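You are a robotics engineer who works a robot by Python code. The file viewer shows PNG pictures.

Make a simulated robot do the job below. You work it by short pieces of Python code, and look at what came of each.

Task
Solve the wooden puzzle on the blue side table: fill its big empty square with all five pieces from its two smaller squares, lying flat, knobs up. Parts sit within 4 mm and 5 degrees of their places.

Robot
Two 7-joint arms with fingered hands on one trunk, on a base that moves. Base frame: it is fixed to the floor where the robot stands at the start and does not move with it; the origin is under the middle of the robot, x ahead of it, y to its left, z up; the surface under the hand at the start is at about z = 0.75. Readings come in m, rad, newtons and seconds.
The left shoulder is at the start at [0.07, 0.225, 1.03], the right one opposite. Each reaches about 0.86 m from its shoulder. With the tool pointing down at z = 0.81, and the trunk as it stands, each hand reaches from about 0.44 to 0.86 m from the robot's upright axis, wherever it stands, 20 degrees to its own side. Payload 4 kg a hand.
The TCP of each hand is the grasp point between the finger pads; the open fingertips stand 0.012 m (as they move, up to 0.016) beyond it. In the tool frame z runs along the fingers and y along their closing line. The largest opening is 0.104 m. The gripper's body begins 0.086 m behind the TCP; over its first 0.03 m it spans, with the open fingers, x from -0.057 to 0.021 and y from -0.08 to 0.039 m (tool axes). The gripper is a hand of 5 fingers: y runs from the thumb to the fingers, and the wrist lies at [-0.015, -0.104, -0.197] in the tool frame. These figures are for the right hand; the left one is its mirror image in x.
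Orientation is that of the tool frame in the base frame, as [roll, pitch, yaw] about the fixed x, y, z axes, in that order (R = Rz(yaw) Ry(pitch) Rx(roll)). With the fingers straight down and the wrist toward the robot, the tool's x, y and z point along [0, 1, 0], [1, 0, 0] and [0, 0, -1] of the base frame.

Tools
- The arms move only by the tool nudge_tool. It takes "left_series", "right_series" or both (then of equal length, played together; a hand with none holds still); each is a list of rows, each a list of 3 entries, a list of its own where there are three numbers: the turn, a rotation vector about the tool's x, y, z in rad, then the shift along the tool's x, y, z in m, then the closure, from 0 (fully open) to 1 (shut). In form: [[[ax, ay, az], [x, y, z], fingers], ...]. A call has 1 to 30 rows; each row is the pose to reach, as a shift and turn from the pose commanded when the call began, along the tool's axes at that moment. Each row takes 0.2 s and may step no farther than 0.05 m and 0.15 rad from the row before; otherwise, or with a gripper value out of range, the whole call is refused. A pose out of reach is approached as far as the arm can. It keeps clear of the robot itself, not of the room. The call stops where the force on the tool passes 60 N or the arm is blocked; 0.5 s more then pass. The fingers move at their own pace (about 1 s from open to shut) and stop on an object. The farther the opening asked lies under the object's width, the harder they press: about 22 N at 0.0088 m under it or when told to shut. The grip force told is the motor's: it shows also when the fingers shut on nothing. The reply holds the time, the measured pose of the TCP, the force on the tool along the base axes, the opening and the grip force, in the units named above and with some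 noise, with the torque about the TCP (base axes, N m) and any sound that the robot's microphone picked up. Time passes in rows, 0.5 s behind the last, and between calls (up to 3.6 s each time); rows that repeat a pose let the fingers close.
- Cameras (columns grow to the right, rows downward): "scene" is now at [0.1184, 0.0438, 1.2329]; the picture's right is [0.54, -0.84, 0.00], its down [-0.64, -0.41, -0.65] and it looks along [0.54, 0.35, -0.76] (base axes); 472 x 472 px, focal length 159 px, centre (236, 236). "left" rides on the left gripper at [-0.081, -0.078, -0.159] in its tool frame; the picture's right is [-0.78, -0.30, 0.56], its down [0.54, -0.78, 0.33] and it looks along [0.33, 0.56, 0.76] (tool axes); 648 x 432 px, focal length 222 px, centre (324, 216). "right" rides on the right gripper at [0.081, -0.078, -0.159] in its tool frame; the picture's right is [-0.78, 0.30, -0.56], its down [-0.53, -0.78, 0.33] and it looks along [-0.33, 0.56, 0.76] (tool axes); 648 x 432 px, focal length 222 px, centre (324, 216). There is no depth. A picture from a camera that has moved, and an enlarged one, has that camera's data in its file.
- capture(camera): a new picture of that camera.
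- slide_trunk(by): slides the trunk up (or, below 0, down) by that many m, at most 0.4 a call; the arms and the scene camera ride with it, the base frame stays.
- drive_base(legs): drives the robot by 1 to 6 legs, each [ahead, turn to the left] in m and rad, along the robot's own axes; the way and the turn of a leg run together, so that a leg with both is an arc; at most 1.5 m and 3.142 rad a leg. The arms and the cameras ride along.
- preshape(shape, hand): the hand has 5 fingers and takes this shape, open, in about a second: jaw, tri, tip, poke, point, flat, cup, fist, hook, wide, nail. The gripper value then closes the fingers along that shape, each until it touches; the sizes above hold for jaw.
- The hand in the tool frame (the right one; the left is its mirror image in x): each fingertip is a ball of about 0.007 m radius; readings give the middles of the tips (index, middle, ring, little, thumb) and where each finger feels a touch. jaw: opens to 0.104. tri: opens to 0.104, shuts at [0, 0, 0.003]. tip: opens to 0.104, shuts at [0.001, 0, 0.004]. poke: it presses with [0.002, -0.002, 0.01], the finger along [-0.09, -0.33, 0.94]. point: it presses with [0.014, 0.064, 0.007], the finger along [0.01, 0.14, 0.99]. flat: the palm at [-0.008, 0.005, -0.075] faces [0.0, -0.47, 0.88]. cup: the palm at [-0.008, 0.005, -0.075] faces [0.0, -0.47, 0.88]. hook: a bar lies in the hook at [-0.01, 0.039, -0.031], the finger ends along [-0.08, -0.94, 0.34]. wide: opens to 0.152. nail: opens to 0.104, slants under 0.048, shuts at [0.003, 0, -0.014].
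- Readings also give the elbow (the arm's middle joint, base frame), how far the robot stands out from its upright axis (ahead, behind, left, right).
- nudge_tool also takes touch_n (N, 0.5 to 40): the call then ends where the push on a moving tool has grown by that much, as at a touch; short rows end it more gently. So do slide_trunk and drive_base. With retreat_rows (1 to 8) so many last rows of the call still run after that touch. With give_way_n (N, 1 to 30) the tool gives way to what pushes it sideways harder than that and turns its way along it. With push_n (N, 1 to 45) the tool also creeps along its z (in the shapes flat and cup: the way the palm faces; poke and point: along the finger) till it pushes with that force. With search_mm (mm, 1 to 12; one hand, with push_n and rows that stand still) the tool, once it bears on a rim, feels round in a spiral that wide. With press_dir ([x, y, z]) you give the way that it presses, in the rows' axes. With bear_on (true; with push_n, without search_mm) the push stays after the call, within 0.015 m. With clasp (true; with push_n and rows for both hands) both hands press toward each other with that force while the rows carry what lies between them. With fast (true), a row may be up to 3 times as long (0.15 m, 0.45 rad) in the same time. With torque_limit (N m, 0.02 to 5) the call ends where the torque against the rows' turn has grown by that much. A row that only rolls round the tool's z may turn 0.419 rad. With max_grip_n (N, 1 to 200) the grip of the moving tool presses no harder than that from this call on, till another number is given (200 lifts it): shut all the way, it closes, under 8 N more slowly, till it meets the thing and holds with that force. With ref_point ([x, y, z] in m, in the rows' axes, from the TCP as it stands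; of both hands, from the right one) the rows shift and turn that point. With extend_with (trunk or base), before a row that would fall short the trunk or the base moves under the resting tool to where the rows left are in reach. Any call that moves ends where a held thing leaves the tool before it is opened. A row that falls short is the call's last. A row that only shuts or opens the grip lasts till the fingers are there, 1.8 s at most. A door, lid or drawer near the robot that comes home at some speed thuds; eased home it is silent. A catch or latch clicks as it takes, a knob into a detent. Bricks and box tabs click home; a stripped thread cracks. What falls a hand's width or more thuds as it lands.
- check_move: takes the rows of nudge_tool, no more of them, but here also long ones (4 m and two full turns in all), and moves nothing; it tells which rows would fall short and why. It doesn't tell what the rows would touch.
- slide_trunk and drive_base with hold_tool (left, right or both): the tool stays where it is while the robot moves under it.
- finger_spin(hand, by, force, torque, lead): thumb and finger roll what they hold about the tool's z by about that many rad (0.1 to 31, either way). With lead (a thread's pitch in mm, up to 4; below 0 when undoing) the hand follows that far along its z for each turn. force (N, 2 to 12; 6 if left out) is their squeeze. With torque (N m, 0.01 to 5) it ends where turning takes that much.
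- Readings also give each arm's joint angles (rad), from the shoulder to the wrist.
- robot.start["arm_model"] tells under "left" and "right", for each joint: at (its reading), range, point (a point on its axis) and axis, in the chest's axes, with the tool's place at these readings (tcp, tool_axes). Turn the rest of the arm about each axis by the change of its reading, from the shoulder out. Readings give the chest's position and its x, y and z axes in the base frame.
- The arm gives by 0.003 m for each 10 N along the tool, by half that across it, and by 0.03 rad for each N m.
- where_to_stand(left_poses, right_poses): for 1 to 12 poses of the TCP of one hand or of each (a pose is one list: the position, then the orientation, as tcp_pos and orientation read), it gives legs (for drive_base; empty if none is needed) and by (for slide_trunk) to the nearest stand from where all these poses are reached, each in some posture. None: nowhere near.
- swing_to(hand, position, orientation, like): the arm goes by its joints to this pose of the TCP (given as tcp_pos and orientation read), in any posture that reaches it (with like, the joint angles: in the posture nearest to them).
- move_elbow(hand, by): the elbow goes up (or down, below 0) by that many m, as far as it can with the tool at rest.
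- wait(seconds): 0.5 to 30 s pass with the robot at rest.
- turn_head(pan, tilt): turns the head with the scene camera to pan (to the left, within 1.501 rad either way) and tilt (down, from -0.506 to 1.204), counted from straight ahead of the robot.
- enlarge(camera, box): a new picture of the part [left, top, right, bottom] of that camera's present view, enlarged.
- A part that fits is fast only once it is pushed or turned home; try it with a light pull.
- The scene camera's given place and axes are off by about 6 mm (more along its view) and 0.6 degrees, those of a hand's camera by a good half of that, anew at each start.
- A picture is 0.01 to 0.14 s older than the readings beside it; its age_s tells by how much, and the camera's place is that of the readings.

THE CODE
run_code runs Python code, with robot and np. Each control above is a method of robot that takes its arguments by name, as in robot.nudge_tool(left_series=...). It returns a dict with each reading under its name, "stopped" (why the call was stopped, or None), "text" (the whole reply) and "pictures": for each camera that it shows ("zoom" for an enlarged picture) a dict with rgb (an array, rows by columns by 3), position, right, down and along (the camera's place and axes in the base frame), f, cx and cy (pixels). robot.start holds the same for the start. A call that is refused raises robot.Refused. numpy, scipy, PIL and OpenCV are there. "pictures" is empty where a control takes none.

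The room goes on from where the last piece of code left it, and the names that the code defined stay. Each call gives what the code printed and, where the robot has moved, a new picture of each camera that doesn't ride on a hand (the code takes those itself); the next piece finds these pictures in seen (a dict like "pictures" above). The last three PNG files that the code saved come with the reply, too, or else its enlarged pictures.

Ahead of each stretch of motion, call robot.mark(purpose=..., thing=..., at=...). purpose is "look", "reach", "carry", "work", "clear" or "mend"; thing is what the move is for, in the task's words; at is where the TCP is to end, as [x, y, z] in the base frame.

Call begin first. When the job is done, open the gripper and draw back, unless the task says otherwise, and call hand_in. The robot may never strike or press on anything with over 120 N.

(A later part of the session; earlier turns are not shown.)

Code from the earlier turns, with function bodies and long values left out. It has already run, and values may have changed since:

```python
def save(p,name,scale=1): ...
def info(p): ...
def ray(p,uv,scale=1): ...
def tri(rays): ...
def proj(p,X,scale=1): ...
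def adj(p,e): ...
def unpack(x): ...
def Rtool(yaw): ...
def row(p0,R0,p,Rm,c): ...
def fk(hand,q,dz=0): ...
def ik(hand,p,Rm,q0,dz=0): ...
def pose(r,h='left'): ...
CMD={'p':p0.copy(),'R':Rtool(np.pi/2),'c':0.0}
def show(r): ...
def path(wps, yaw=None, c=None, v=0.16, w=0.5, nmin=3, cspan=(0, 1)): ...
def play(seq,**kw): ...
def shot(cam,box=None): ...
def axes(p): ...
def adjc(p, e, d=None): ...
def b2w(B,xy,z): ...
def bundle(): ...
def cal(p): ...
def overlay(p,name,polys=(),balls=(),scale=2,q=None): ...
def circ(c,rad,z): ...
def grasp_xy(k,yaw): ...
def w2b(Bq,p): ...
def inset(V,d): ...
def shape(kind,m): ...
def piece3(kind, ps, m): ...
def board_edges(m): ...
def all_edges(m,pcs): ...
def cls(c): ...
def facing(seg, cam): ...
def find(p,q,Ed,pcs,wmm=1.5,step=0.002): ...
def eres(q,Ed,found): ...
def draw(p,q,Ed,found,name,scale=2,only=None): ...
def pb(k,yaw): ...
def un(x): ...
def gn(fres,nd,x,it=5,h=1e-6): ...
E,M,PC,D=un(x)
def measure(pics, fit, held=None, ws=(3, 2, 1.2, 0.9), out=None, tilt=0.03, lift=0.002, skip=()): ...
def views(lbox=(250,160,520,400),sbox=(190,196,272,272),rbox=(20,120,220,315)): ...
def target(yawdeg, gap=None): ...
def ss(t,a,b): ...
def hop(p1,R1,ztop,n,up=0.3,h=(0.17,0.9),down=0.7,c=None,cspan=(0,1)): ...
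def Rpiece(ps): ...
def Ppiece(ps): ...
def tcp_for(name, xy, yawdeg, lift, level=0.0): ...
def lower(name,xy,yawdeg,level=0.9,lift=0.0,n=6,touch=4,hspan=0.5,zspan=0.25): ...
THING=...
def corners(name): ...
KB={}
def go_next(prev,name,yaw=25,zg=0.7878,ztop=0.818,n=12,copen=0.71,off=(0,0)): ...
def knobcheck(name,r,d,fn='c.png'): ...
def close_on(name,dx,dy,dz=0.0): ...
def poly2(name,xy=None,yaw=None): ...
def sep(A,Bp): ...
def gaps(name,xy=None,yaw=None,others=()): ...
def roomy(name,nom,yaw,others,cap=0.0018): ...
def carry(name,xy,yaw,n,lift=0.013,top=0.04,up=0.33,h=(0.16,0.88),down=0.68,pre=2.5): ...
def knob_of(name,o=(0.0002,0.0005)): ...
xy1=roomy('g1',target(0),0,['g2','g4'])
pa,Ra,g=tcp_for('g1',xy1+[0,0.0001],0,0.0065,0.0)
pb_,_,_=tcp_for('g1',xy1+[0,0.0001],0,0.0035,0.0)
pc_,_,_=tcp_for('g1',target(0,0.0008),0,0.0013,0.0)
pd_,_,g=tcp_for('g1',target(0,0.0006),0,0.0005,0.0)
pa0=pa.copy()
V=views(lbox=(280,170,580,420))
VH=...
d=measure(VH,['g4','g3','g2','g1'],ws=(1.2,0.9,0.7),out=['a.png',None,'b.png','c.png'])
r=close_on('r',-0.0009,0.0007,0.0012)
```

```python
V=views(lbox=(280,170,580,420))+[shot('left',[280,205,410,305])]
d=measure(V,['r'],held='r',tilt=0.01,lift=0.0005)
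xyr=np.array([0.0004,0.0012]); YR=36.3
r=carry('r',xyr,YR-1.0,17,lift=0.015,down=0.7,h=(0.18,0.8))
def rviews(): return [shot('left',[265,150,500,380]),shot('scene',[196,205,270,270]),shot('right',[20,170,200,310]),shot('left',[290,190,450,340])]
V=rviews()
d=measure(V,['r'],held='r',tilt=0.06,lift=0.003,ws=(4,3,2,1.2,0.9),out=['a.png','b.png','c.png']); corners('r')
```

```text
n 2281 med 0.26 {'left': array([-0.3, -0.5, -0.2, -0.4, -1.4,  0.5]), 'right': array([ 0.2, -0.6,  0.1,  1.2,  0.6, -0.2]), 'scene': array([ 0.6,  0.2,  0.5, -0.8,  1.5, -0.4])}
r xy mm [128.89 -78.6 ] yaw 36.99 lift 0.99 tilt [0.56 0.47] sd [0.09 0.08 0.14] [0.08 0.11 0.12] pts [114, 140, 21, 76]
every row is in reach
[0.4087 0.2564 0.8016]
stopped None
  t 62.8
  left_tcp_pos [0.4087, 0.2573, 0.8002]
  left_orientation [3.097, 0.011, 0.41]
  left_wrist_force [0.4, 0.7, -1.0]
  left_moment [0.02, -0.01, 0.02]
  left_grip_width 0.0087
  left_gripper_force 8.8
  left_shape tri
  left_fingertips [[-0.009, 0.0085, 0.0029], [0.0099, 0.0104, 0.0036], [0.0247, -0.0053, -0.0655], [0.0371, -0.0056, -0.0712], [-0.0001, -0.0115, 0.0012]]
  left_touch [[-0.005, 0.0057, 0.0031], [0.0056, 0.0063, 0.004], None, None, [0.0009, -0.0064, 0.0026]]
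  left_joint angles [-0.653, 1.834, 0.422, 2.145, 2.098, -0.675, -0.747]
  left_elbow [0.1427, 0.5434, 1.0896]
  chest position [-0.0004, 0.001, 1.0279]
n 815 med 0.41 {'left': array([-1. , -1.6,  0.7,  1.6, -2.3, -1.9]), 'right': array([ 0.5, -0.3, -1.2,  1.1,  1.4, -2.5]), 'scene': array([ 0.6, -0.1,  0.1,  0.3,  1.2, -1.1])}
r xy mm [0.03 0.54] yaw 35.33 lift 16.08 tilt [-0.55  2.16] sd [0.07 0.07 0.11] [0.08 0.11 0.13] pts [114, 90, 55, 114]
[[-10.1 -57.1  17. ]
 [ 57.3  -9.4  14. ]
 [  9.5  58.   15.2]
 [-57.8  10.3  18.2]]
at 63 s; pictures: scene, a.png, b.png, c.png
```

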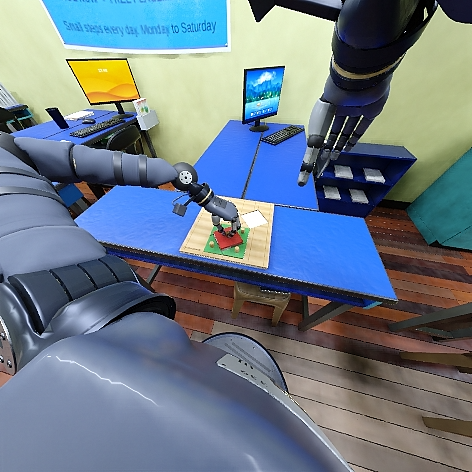

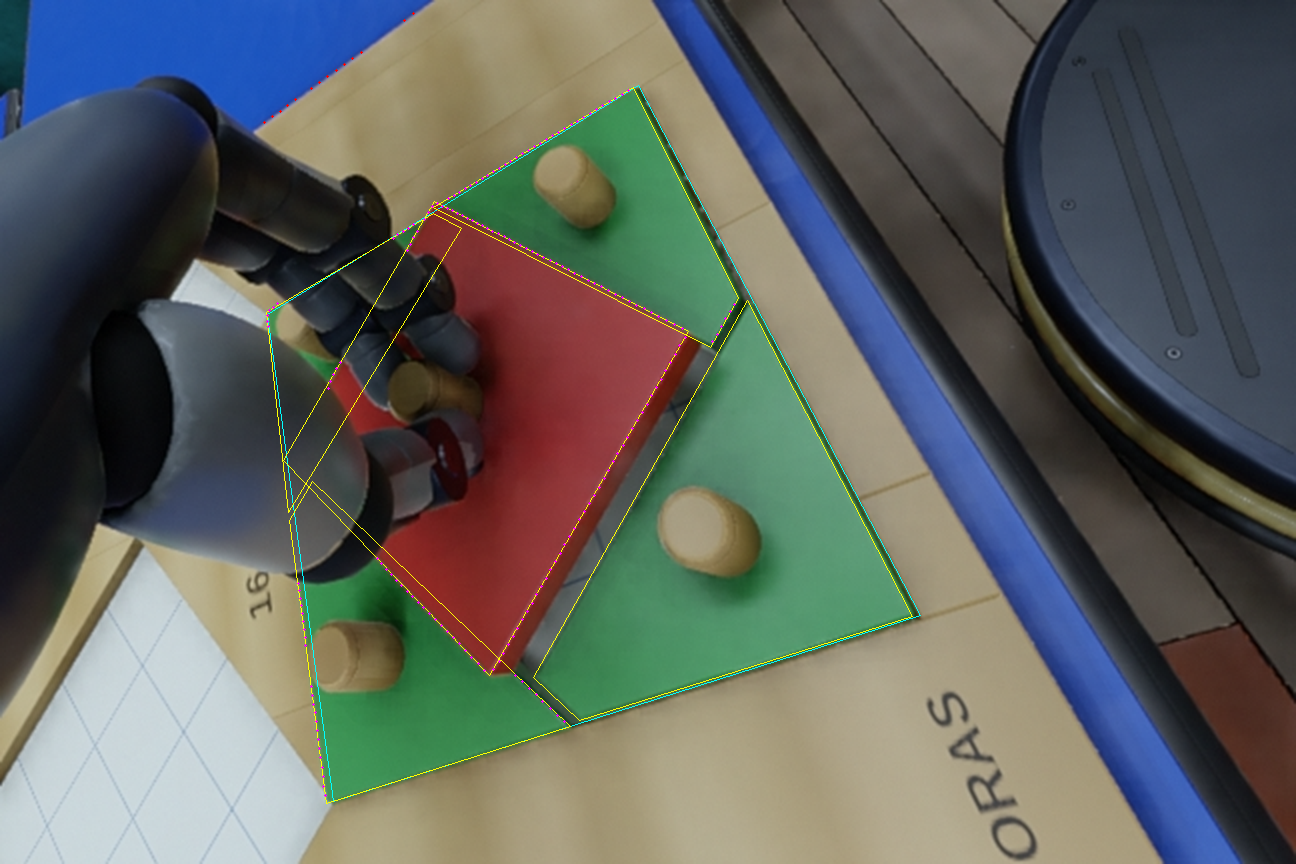

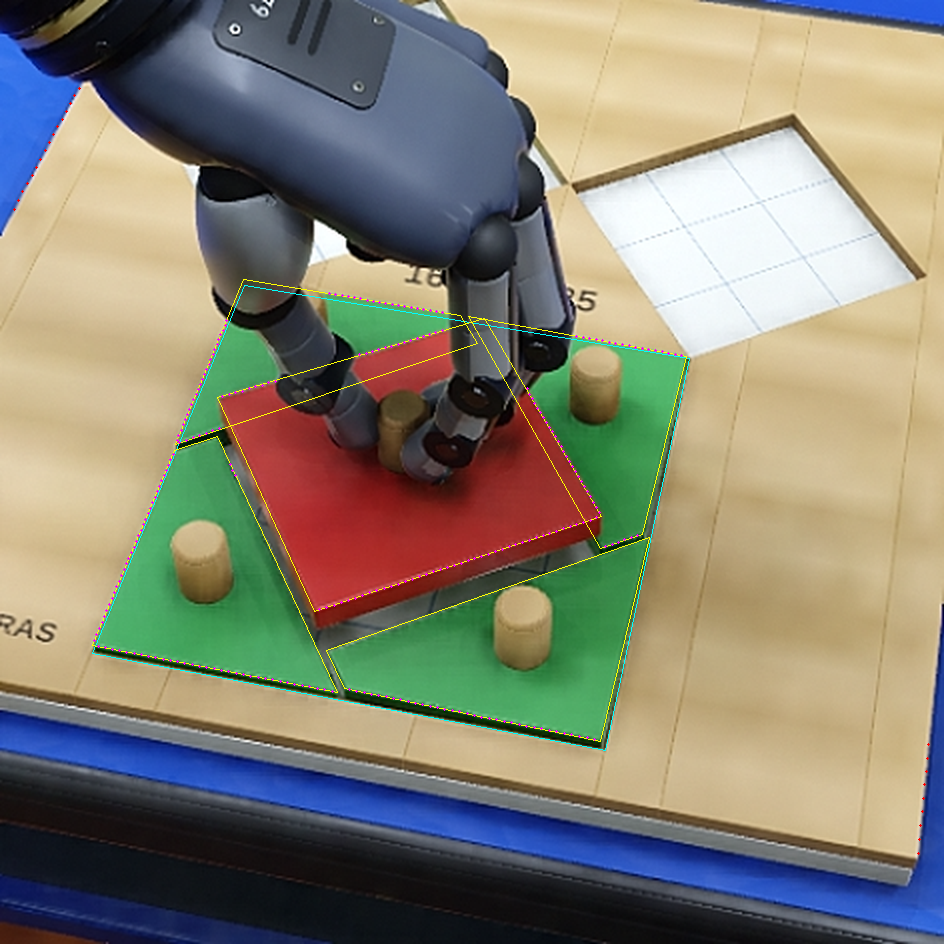

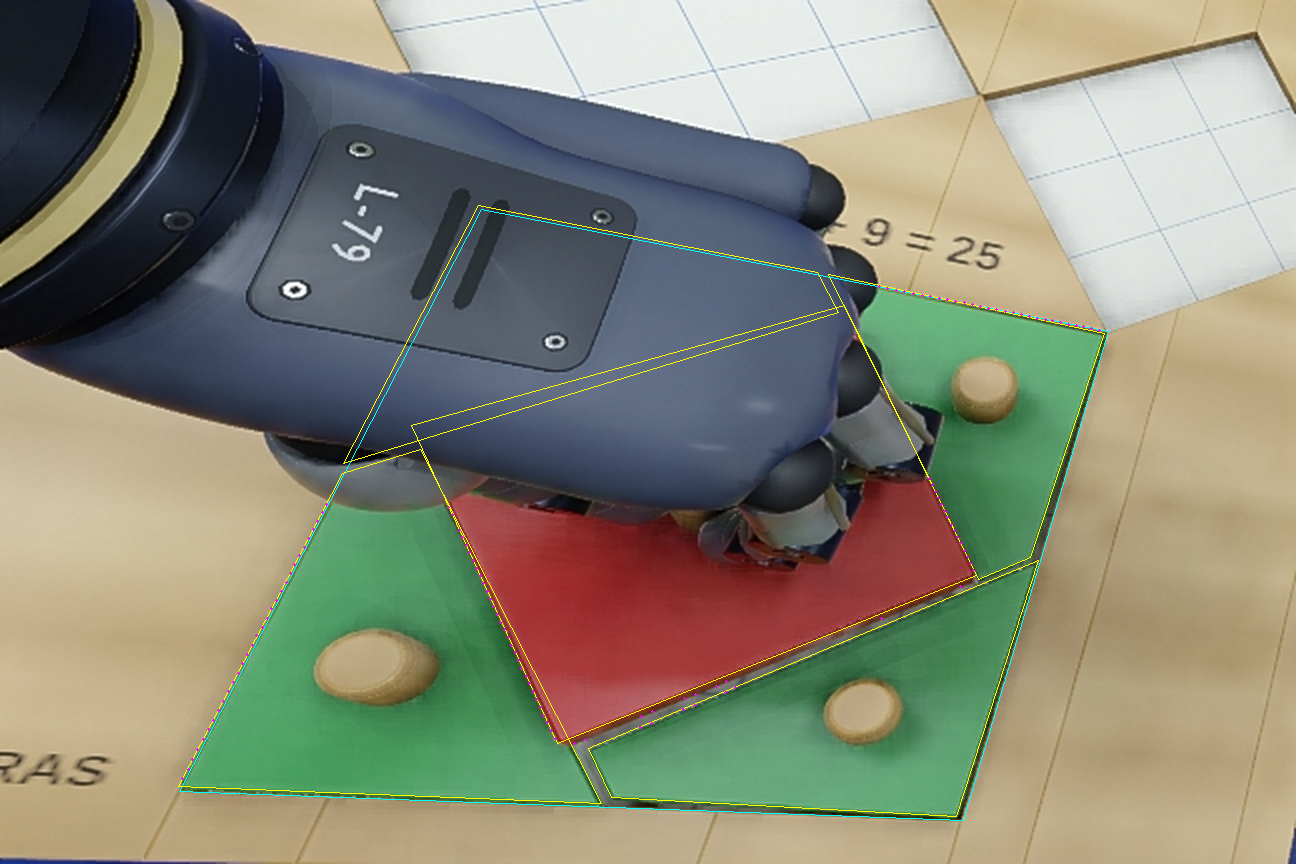

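```python
_be=board_edges
def board_edges(m):
    Ed=_be(m); h,u=2.5*m['u'],m['u']; zf=m['zb']-m['dep']
    ap=np.array([h+2.4*u,h-3.2*u]); e1=np.array([0.6,-0.8]); e2=np.array([0.8,0.6])
    o=np.array([h,h])
    for i in range(1,4):
        Ed[f'ga{i}']=b2w(m['B'],[o+i*u*e1+0.15*u*e2,o+i*u*e1+3.85*u*e2],zf); Ed[f'gb{i}']=b2w(m['B'],[o+i*u*e2+0.15*u*e1,o+i*u*e2+3.85*u*e1],zf)
    for i in range(1,3):
        Ed[f'gc{i}']=b2w(m['B'],[ap+i*u*e1-0.15*u*e2,ap+i*u*e1-2.85*u*e2],zf); Ed[f'gd{i}']=b2w(m['B'],[ap-i*u*e2+0.15*u*e1,ap-i*u*e2+2.85*u*e1],zf)
    return Ed
def cls(c):
    r,g,b=[c[...,i] for i in range(3)]; s=r+g+b+1e-6
    return {'g':(g>1.18*r)&(g>1.12*b)&(g>35),'r':(r>1.7*g)&(r>50),'wood':(r>1.2*b)&(r>g*0.99)&(r<1.55*g)&(r>55),
            'white':(np.max(c,-1)-np.min(c,-1)<0.22*np.max(c,-1))&(s>170),'blue':(b>1.6*r)&(b>90)}
def rviews(): return [shot('left',[235,150,500,400]),shot('scene',[196,198,274,270]),shot('right',[10,130,235,320]),shot('left',[290,190,450,340])]
V=rviews()
d=measure(V,['r'],held='r',tilt=0.06,lift=0.003,ws=(1.5,1.2,0.9)); corners('r')
r=lower('r',xyr,YR,level=0.9,lift=0.0102,n=4,hspan=0.8,zspan=0.1)
V=rviews()
d=measure(V,['r'],held='r',tilt=0.03,lift=0.002,ws=(2,1.2,0.9),out=['a.png','b.png','c.png']); corners('r'); print(gaps('r',others=['g1','g2','g3','g4'])*1000)
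```

```text
n 2225 med 0.38 {'left': array([-0.8, -2. ,  0.6,  1.8, -2.2,  1.2]), 'right': array([ 0.4, -1.7, -0.1,  2.9,  0.5,  0.6]), 'scene': array([ 0.8, -0.2,  0.7, -0.7,  1.6, -0.1])}
r xy mm [0.17 0.49] yaw 35.5 lift 16.06 tilt [-0.48  2.23] sd [0.06 0.04 0.1 ] [0.06 0.11 0.12] pts [150, 132, 83, 148]
[[ -9.8 -57.2  16.9]
 [ 57.4  -9.2  13.9]
 [  9.5  58.   15.2]
 [-57.7  10.1  18.2]]
[0.4082 0.2568 0.7958]
stopped None
  t 64.0
  left_tcp_pos [0.409, 0.2576, 0.7957]
  left_orientation [3.103, -0.028, 0.423]
  left_wrist_force [0.1, 0.2, -0.7]
  left_moment [0.02, 0.01, -0.02]
  left_grip_width 0.0087
  left_gripper_force 8.6
  left_shape tri
  left_fingertips [[-0.009, 0.0085, 0.0029], [0.0099, 0.0104, 0.0036], [0.0247, -0.0053, -0.0655], [0.0371, -0.0056, -0.0712], [-0.0001, -0.0115, 0.0012]]
  left_touch [[-0.0056, 0.0055, 0.0032], [0.006, 0.0069, 0.0044], None, None, [0.0004, -0.0063, 0.003]]
  left_joint angles [-0.628, 1.824, 0.384, 2.175, 2.009, -0.637, -0.691]
  left_elbow [0.1374, 0.5417, 1.0878]
  chest position [-0.0003, 0.0009, 1.0279]
n 2222 med 0.46 {'left': array([-2. , -2.9,  0.7,  1.4, -0.8,  3. ]), 'right': array([-0.3, -1.3,  0.1,  2.3, -0.3,  0.3]), 'scene': array([ 0.6, -0.3,  0.6, -0.4,  1.4, -0.1])}
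r xy mm [0.97 1.58] yaw 36.48 lift 10.49 tilt [0.1  0.07] sd [0.06 0.05 0.1 ] [0.07 0.11 0.12] pts [147, 115, 84, 135]
[[ -7.7 -56.2  10.4]
 [ 58.7  -7.1  10.4]
 [  9.6  59.4  10.6]
 [-56.8  10.2  10.6]]
[11.2943 10.6799  1.6078  0.8187  0.5889  0.5881]
at 64 s; pictures: scene, a.png, b.png, c.png
```

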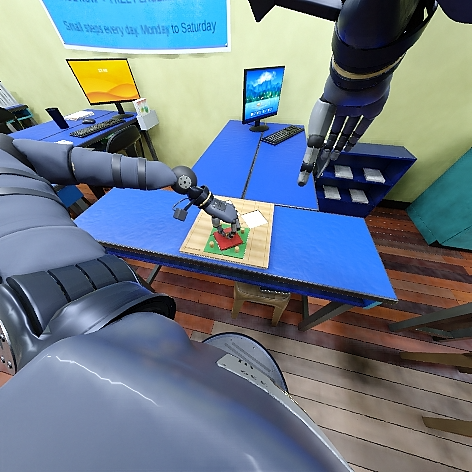

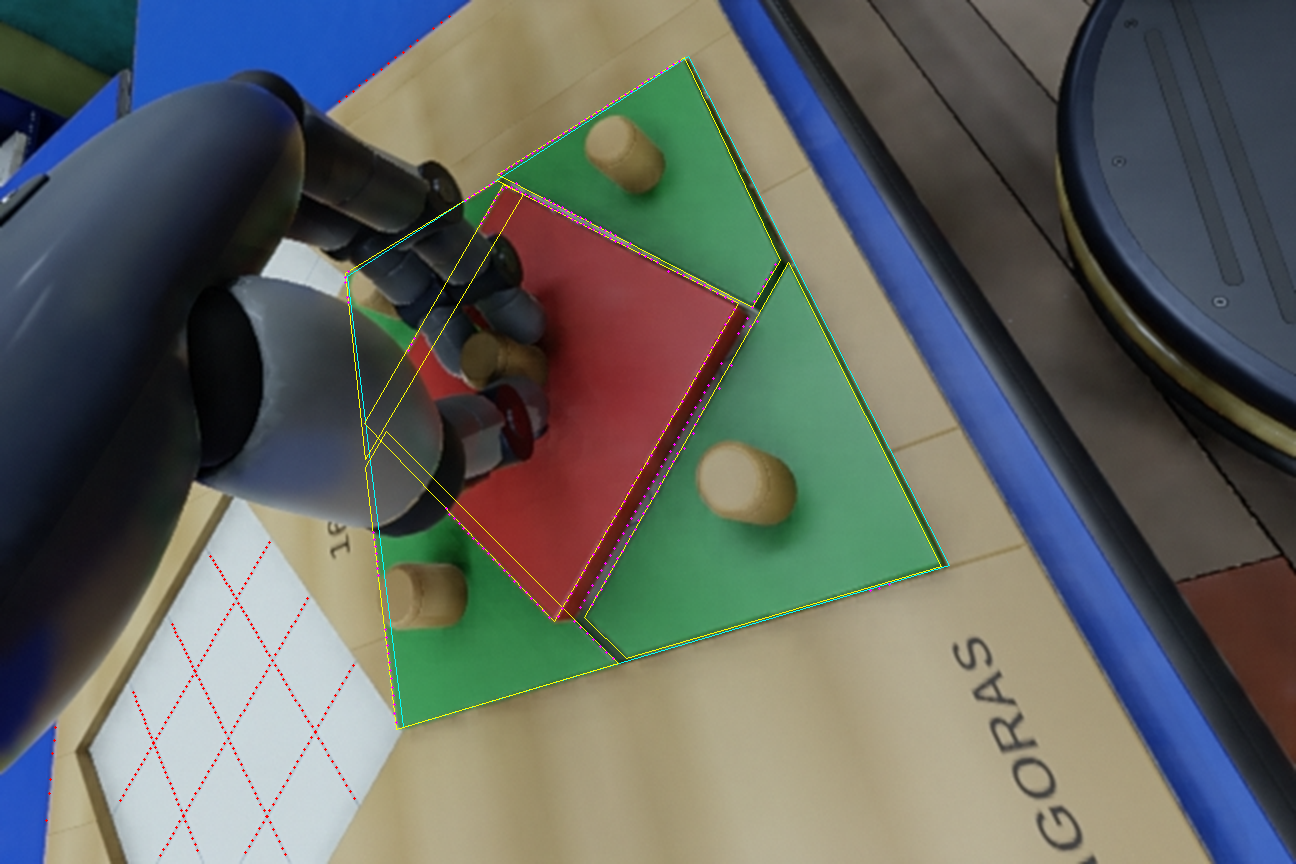

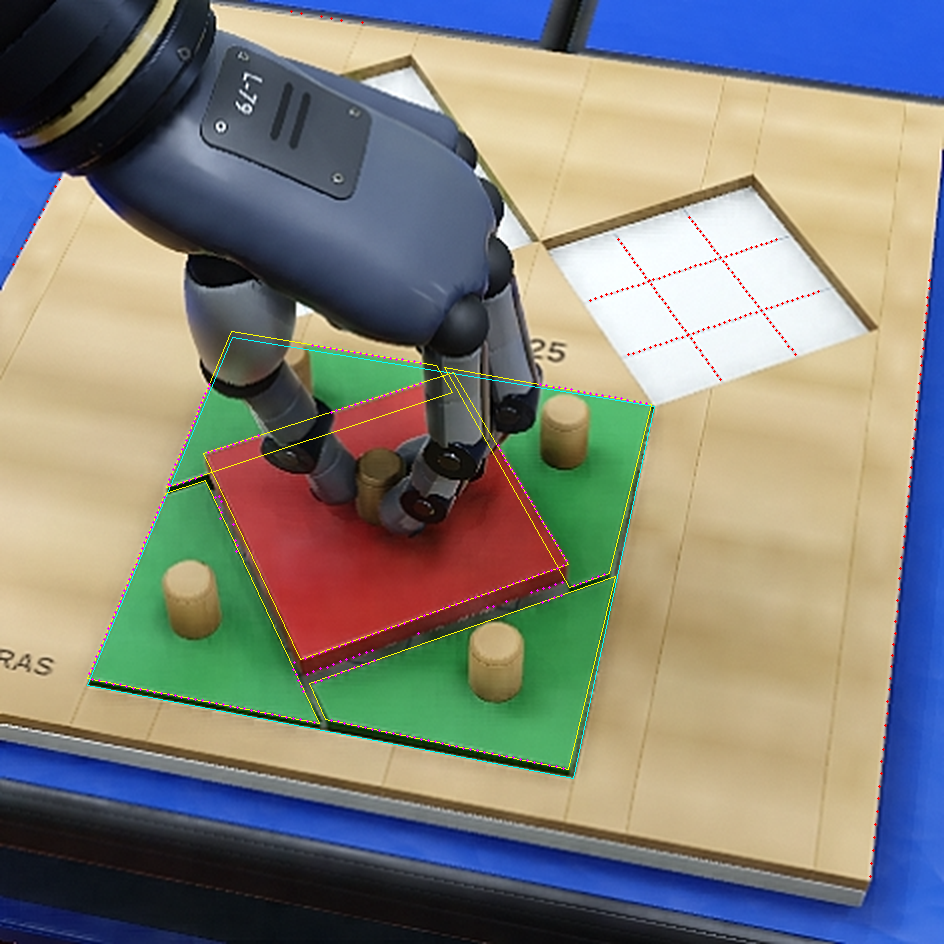

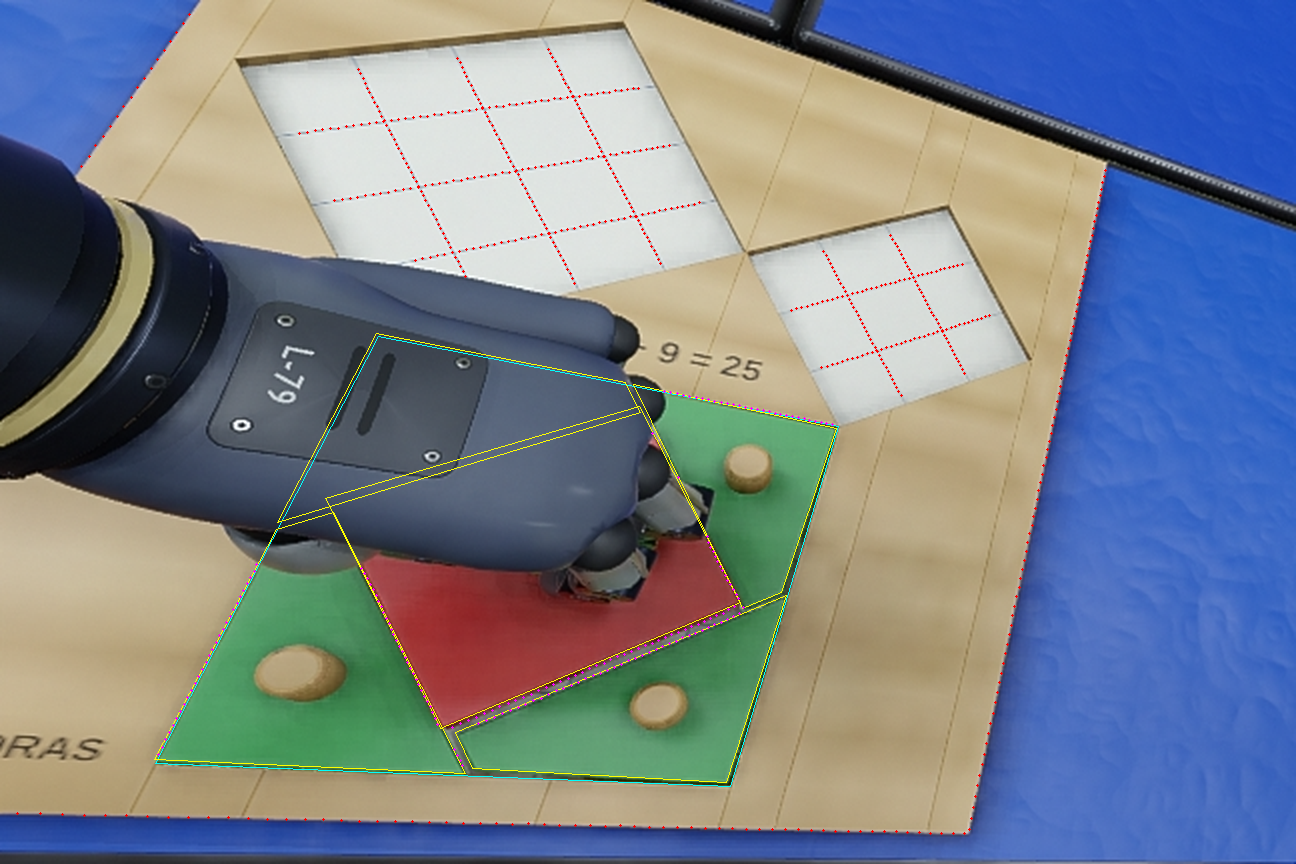

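```python
r=lower('r',np.array([0.0005,0.0013]),36.4,level=0,lift=0.0003,n=6,touch=3,hspan=0.2,zspan=0.0)
V=rviews()
d=measure(V,['r'],held='r',tilt=0.03,lift=0.004,ws=(2,1.2,0.9),out=['a.png','b.png']); corners('r'); print(gaps('r',others=['g1','g2','g3','g4'])*1000)
save(V[3],'c.png',2)
```

```text
[0.4079 0.2564 0.7856]
stopped None
  t 65.4
  left_tcp_pos [0.4071, 0.2569, 0.786]
  left_orientation [3.103, -0.028, 0.423]
  left_wrist_force [0.0, -0.2, 0.0]
  left_moment [-0.02, -0.04, 0.02]
  left_grip_width 0.0077
  left_gripper_force 10.5
  left_shape tri
  left_fingertips [[-0.009, 0.0085, 0.0029], [0.009, 0.0099, 0.0044], [0.0247, -0.0053, -0.0655], [0.0371, -0.0056, -0.0712], [0.0013, -0.011, 0.0027]]
  left_touch [[-0.0046, 0.0059, 0.003], [0.0059, 0.0074, 0.0047], None, None, [0.0015, -0.0052, 0.0029]]
  left_joint angles [-0.66, 1.834, 0.38, 2.175, 2.0, -0.604, -0.696]
  left_elbow [0.1419, 0.5448, 1.0877]
  chest position [-0.0003, 0.0008, 1.0279]
n 2130 med 0.56 {'left': array([-1.1, -2.4, -0.1,  4. ,  0.7,  2.3]), 'right': array([-0.8, -1.9, -0.5,  3.4, -1.6,  0.9]), 'scene': array([ 0.5, -0.3, -0.1, -0.4,  0.4,  0.5])}
r xy mm [-0.01  0.87] yaw 35.98 lift 1.19 tilt [0.78 0.33] sd [0.07 0.05 0.11] [0.08 0.12 0.14] pts [106, 73, 34, 102]
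[[ -9.2 -56.7   0.5]
 [ 57.6  -8.2   0.7]
 [  9.1  58.7   1.9]
 [-57.7  10.1   1.6]]
[12.3309 11.4661  0.7533  0.4474  1.4332  0.9403]
at 65 s; pictures: scene, a.png, b.png, c.png
```

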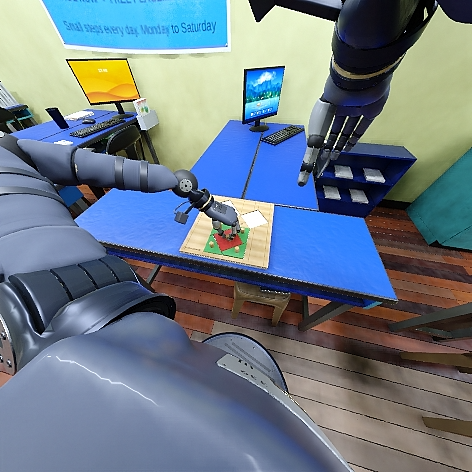

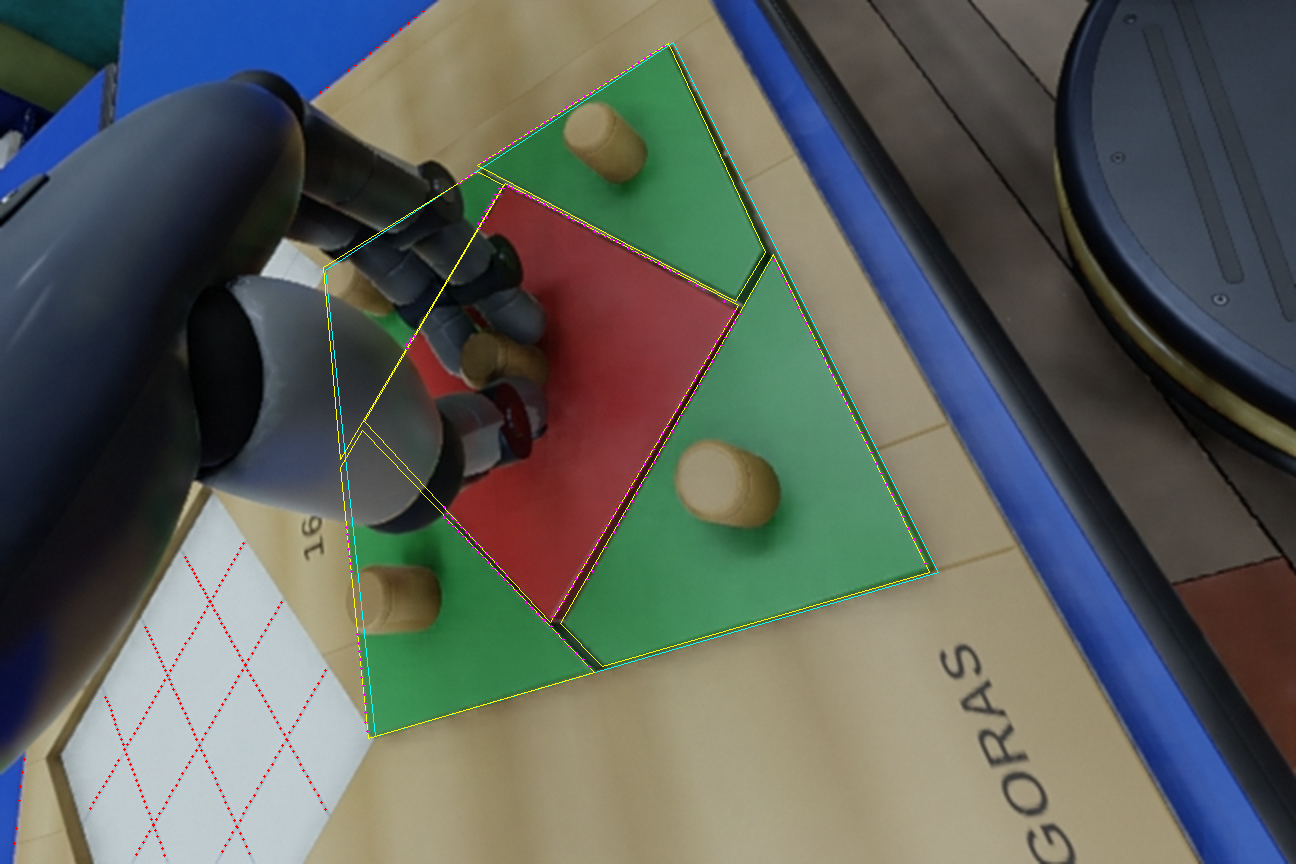

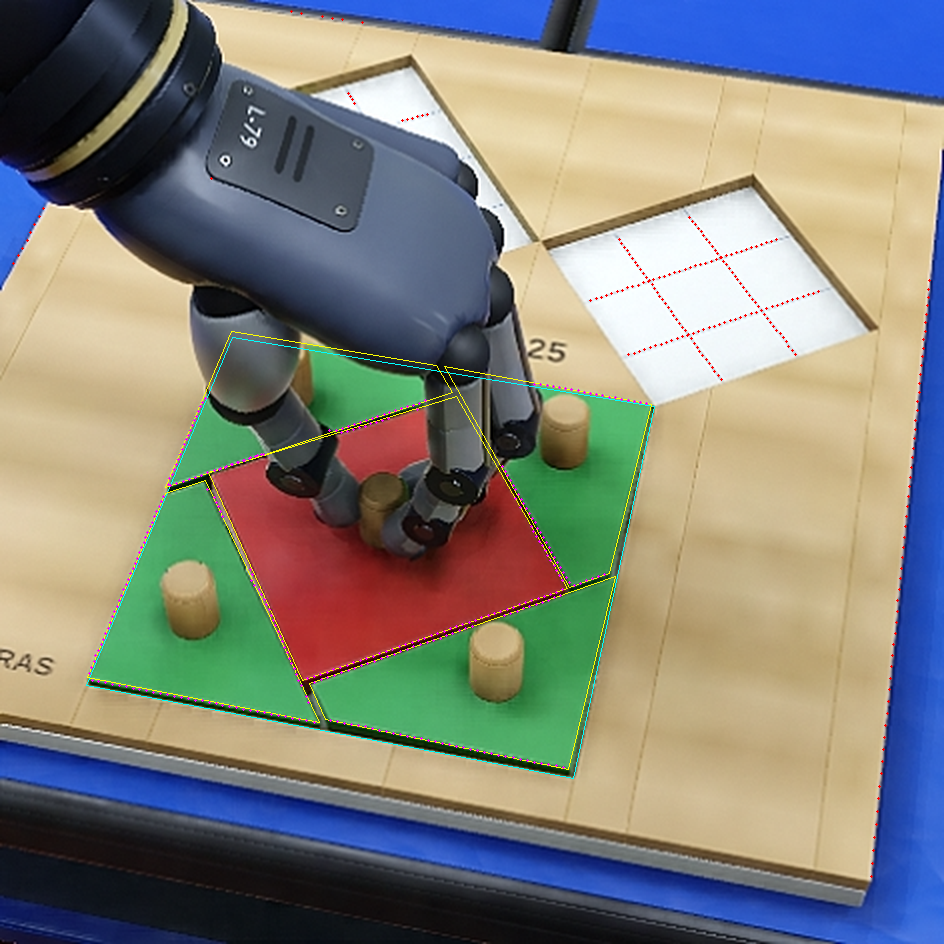

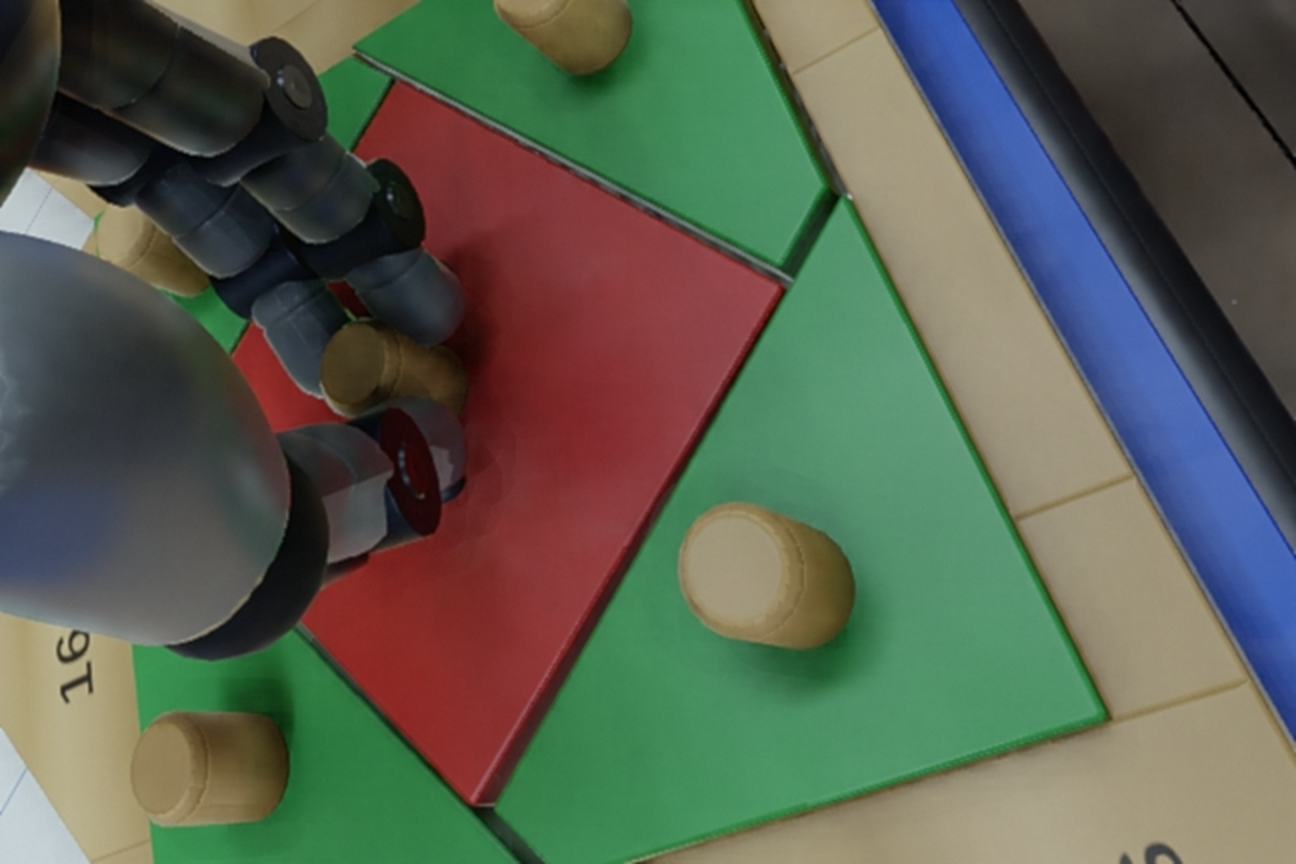

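```python
p=CMD['p']+[0,0,-0.0008]
robot.mark(purpose="carry",thing=THING['r'],at=list(map(float,p)))
r=play([(p,CMD['R'],1.0)],touch_n=3); print(r['stopped'],r['left_wrist_force'],r['left_tcp_pos'])
end=np.array([0.385,0.375,0.92])
robot.mark(purpose="clear",thing=THING['r'],at=list(map(float,end)))
r=play([(CMD['p'],CMD['R'],0.72)])
seq=hop(end,Rtool(np.radians(40)),end[2],12,up=0.9,h=(0.25,1.0),down=0.95,c=0.0,cspan=(0.35,1.0))
r=play(seq); show(r)
PC['r'][1][3:]=0
VF=[shot('left',[280,100,520,330]),shot('scene',[196,205,270,270]),shot('right',[10,130,235,320])]
d=measure(VF,['g4','g3','g2','g1','r'],ws=(2,1.2,0.9))
for v,n in zip(VF,'abc'): save(v,n+'.png',2)
```

```text
None [-0.2, -0.5, 2.9] [0.4071, 0.2569, 0.7857]
stopped None
  t 70.3
  left_tcp_pos [0.3852, 0.3758, 0.9192]
  left_orientation [-3.141, 0.003, 0.703]
  left_wrist_force [-0.5, 0.1, -1.0]
  left_moment [-0.02, 0.01, 0.0]
  left_grip_width 0.0983
  left_gripper_force 0.1
  left_shape tri
  left_fingertips [[-0.0091, 0.0574, 0.004], [0.0085, 0.059, 0.0046], [0.0251, -0.0072, -0.0545], [0.037, -0.0079, -0.0618], [0.0002, -0.0586, 0.0021]]
  left_joint angles [-0.182, 1.337, 0.658, 2.059, 1.859, -1.506, -0.407]
  left_elbow [0.0747, 0.5461, 0.9652]
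  chest position [-0.0002, 0.0005, 1.0295]
n 2565 med 0.55 {'left': array([ 0.1, -0.2, -0.7, -0.9,  0.9, -2. ]), 'right': array([ 0.3, -1.4,  0.1,  2.7,  1. ,  0.7]), 'scene': array([-1.5, -0.2, -0.5,  0. , -2. , -0.4])}
g4 xy mm [ 43.65 -45.46] yaw 88.85 lift -0.0 tilt [0. 0.] sd [0.09 0.1  0.  ] [0.12 0.   0.  ] pts [110, 85, 33]
g3 xy mm [47.12 44.87] yaw 180.0 lift 0.0 tilt [-0.  0.] sd [0.07 0.07 0.  ] [0.09 0.   0.  ] pts [66, 109, 114]
g2 xy mm [-44.62  47.03] yaw 270.04 lift 0.0 tilt [ 0. -0.] sd [0.11 0.1  0.  ] [0.1 0.  0. ] pts [101, 99, 41]
g1 xy mm [-45.94 -43.13] yaw -0.84 lift 0.0 tilt [0. 0.] sd [0.12 0.14 0.  ] [0.14 0.   0.  ] pts [46, 71, 27]
r xy mm [0.26 1.43] yaw 35.43 lift 0.0 tilt [-0. -0.] sd [0.08 0.08 0.  ] [0.09 0.   0.  ] pts [155, 94, 92]
at 70 s; pictures: scene, a.png, b.png, c.png
```

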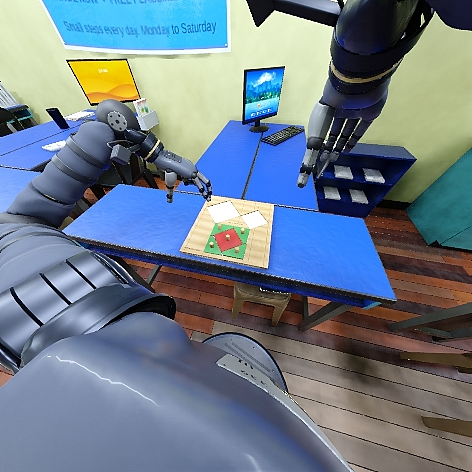

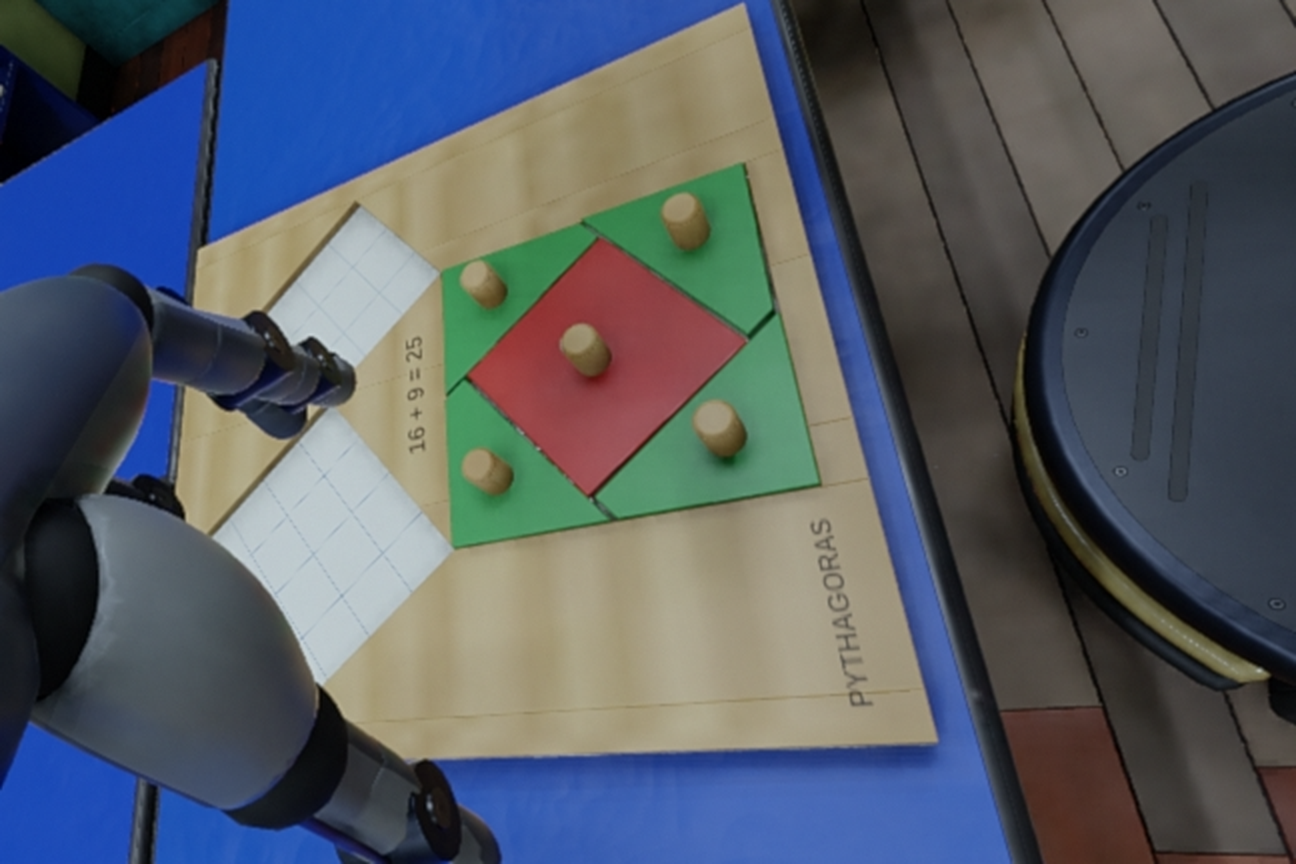

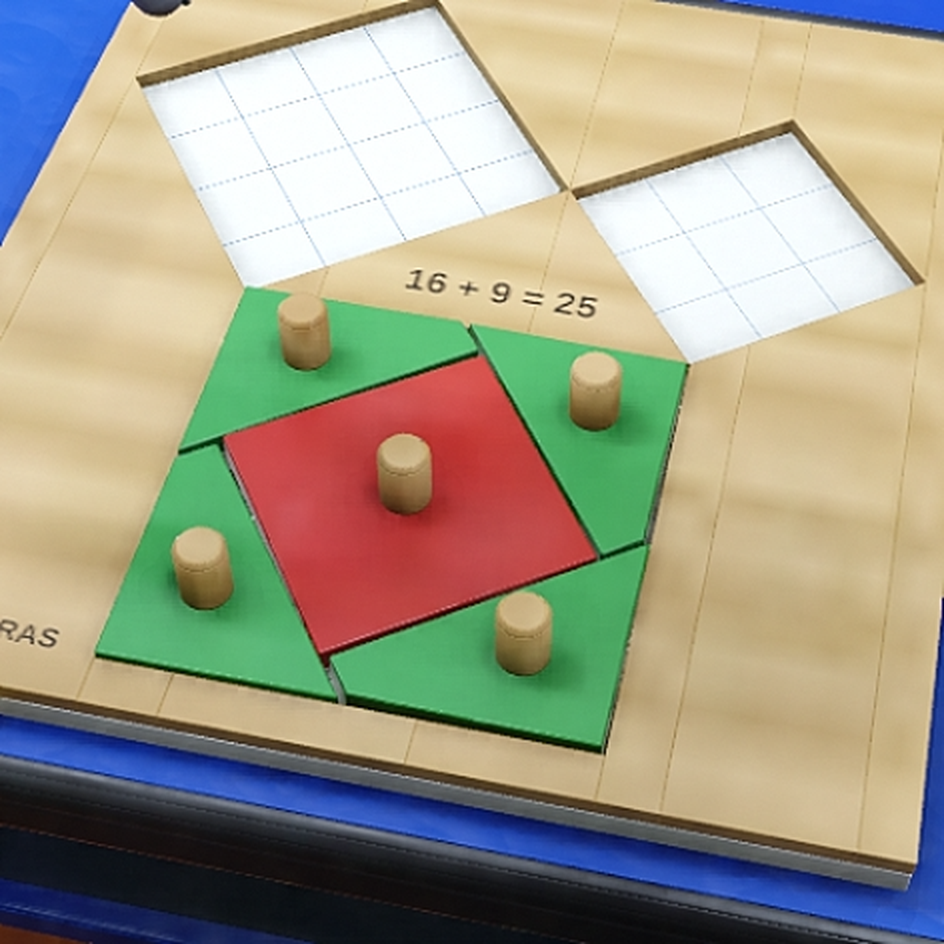

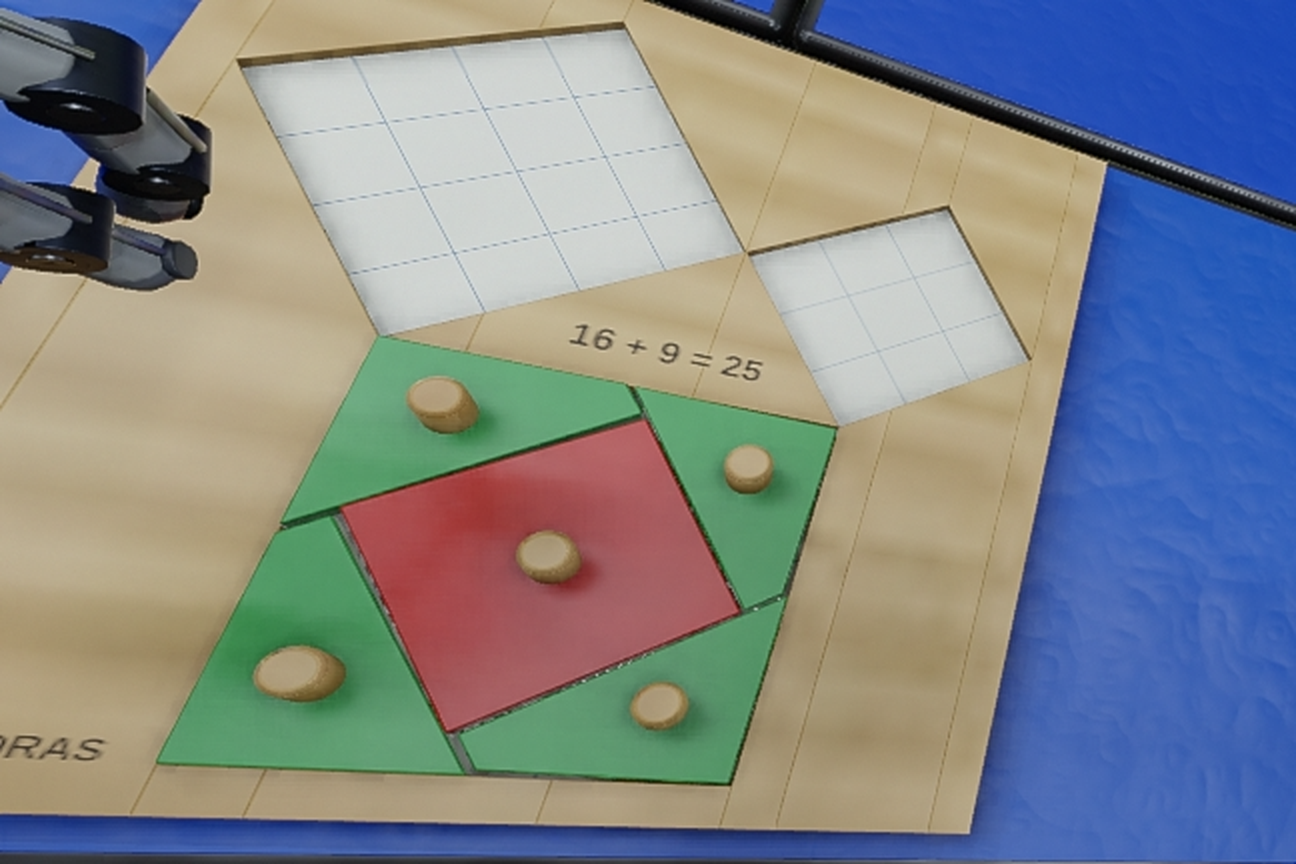

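```python
NOM={'g4':(target(90),90),'g3':(target(180),180),'g2':(target(270),270),'g1':(target(0),0),'r':(np.zeros(2),36.87)}
for k in NOM:
    keep=PC[k]
    measure(VF,[k],held=k,tilt=0.05,lift=0.004,ws=(1.2,0.9))
    ps=PC[k][1]; print('   off mm',(np.linalg.norm(ps[:2]-NOM[k][0])*1000).round(1),'deg',(np.degrees(ps[2])-NOM[k][1]).round(1))
    PC[k]=keep
```

```text
n 2571 med 0.51 {'left': array([ 0. , -0.3, -0.8, -0.8,  0.8, -1.8]), 'right': array([ 0.3, -1.4,  0.1,  2.7,  1. ,  0.6]), 'scene': array([-1.4, -0.4, -0.4,  0.2, -1.7, -0.2])}
g4 xy mm [ 44.13 -45.57] yaw 88.86 lift -0.74 tilt [-0.02  0.02] sd [0.14 0.11 0.19] [0.16 0.32 0.22] pts [110, 86, 33]
   off mm 0.7 deg -1.1
n 2565 med 0.2 {'left': array([-0. , -0.4, -0.8, -0.7,  0.6, -1.6]), 'right': array([ 0.3, -1.4,  0.1,  2.7,  1. ,  0.6]), 'scene': array([-1.5, -0.2, -0.4,  0. , -1.8, -0.3])}
g3 xy mm [47.14 44.82] yaw 180.18 lift 0.08 tilt [0.36 0.46] sd [0.11 0.07 0.15] [0.12 0.23 0.22] pts [66, 109, 114]
   off mm 1.3 deg 0.2
n 2560 med 0.49 {'left': array([ 0. , -0.2, -0.7, -0.9,  0.9, -1.8]), 'right': array([ 0.3, -1.4,  0.1,  2.8,  0.9,  0.6]), 'scene': array([-1.5, -0.2, -0.4,  0. , -1.9, -0.3])}
g2 xy mm [-44.67  47.02] yaw 270.04 lift 0.08 tilt [-0.12  0.13] sd [0.11 0.07 0.18] [0.11 0.41 0.28] pts [98, 97, 40]
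   off mm 1.1 deg 0.0
n 2570 med 0.49 {'left': array([ 0. , -0.3, -0.9, -0.8,  0.7, -1.8]), 'right': array([ 0.3, -1.5,  0.1,  2.8,  0.9,  0.6]), 'scene': array([-1.5, -0.3, -0.5,  0.1, -1.9, -0.2])}
g1 xy mm [-45.93 -43.27] yaw -0.57 lift -0.1 tilt [0.63 0.45] sd [0.2  0.19 0.25] [0.18 0.36 0.35] pts [46, 71, 26]
   off mm 0.7 deg -0.6
n 2556 med 0.48 {'left': array([ 0.2, -0.3, -0.4, -0.5,  1.5, -2.1]), 'right': array([ 0.2, -1.4,  0.1,  2.7,  0.8,  0.5]), 'scene': array([-1.4, -0.1, -0.4, -0.1, -1.8, -0.3])}
r xy mm [0.06 1.35] yaw 35.31 lift 0.42 tilt [-0.38 -0.21] sd [0.08 0.06 0.12] [0.1  0.16 0.13] pts [151, 94, 80]
   off mm 1.3 deg -1.6
at 70 s; pictures: none, as the robot has not moved
```

Request:
hand_in()

```text
Handed in.
```

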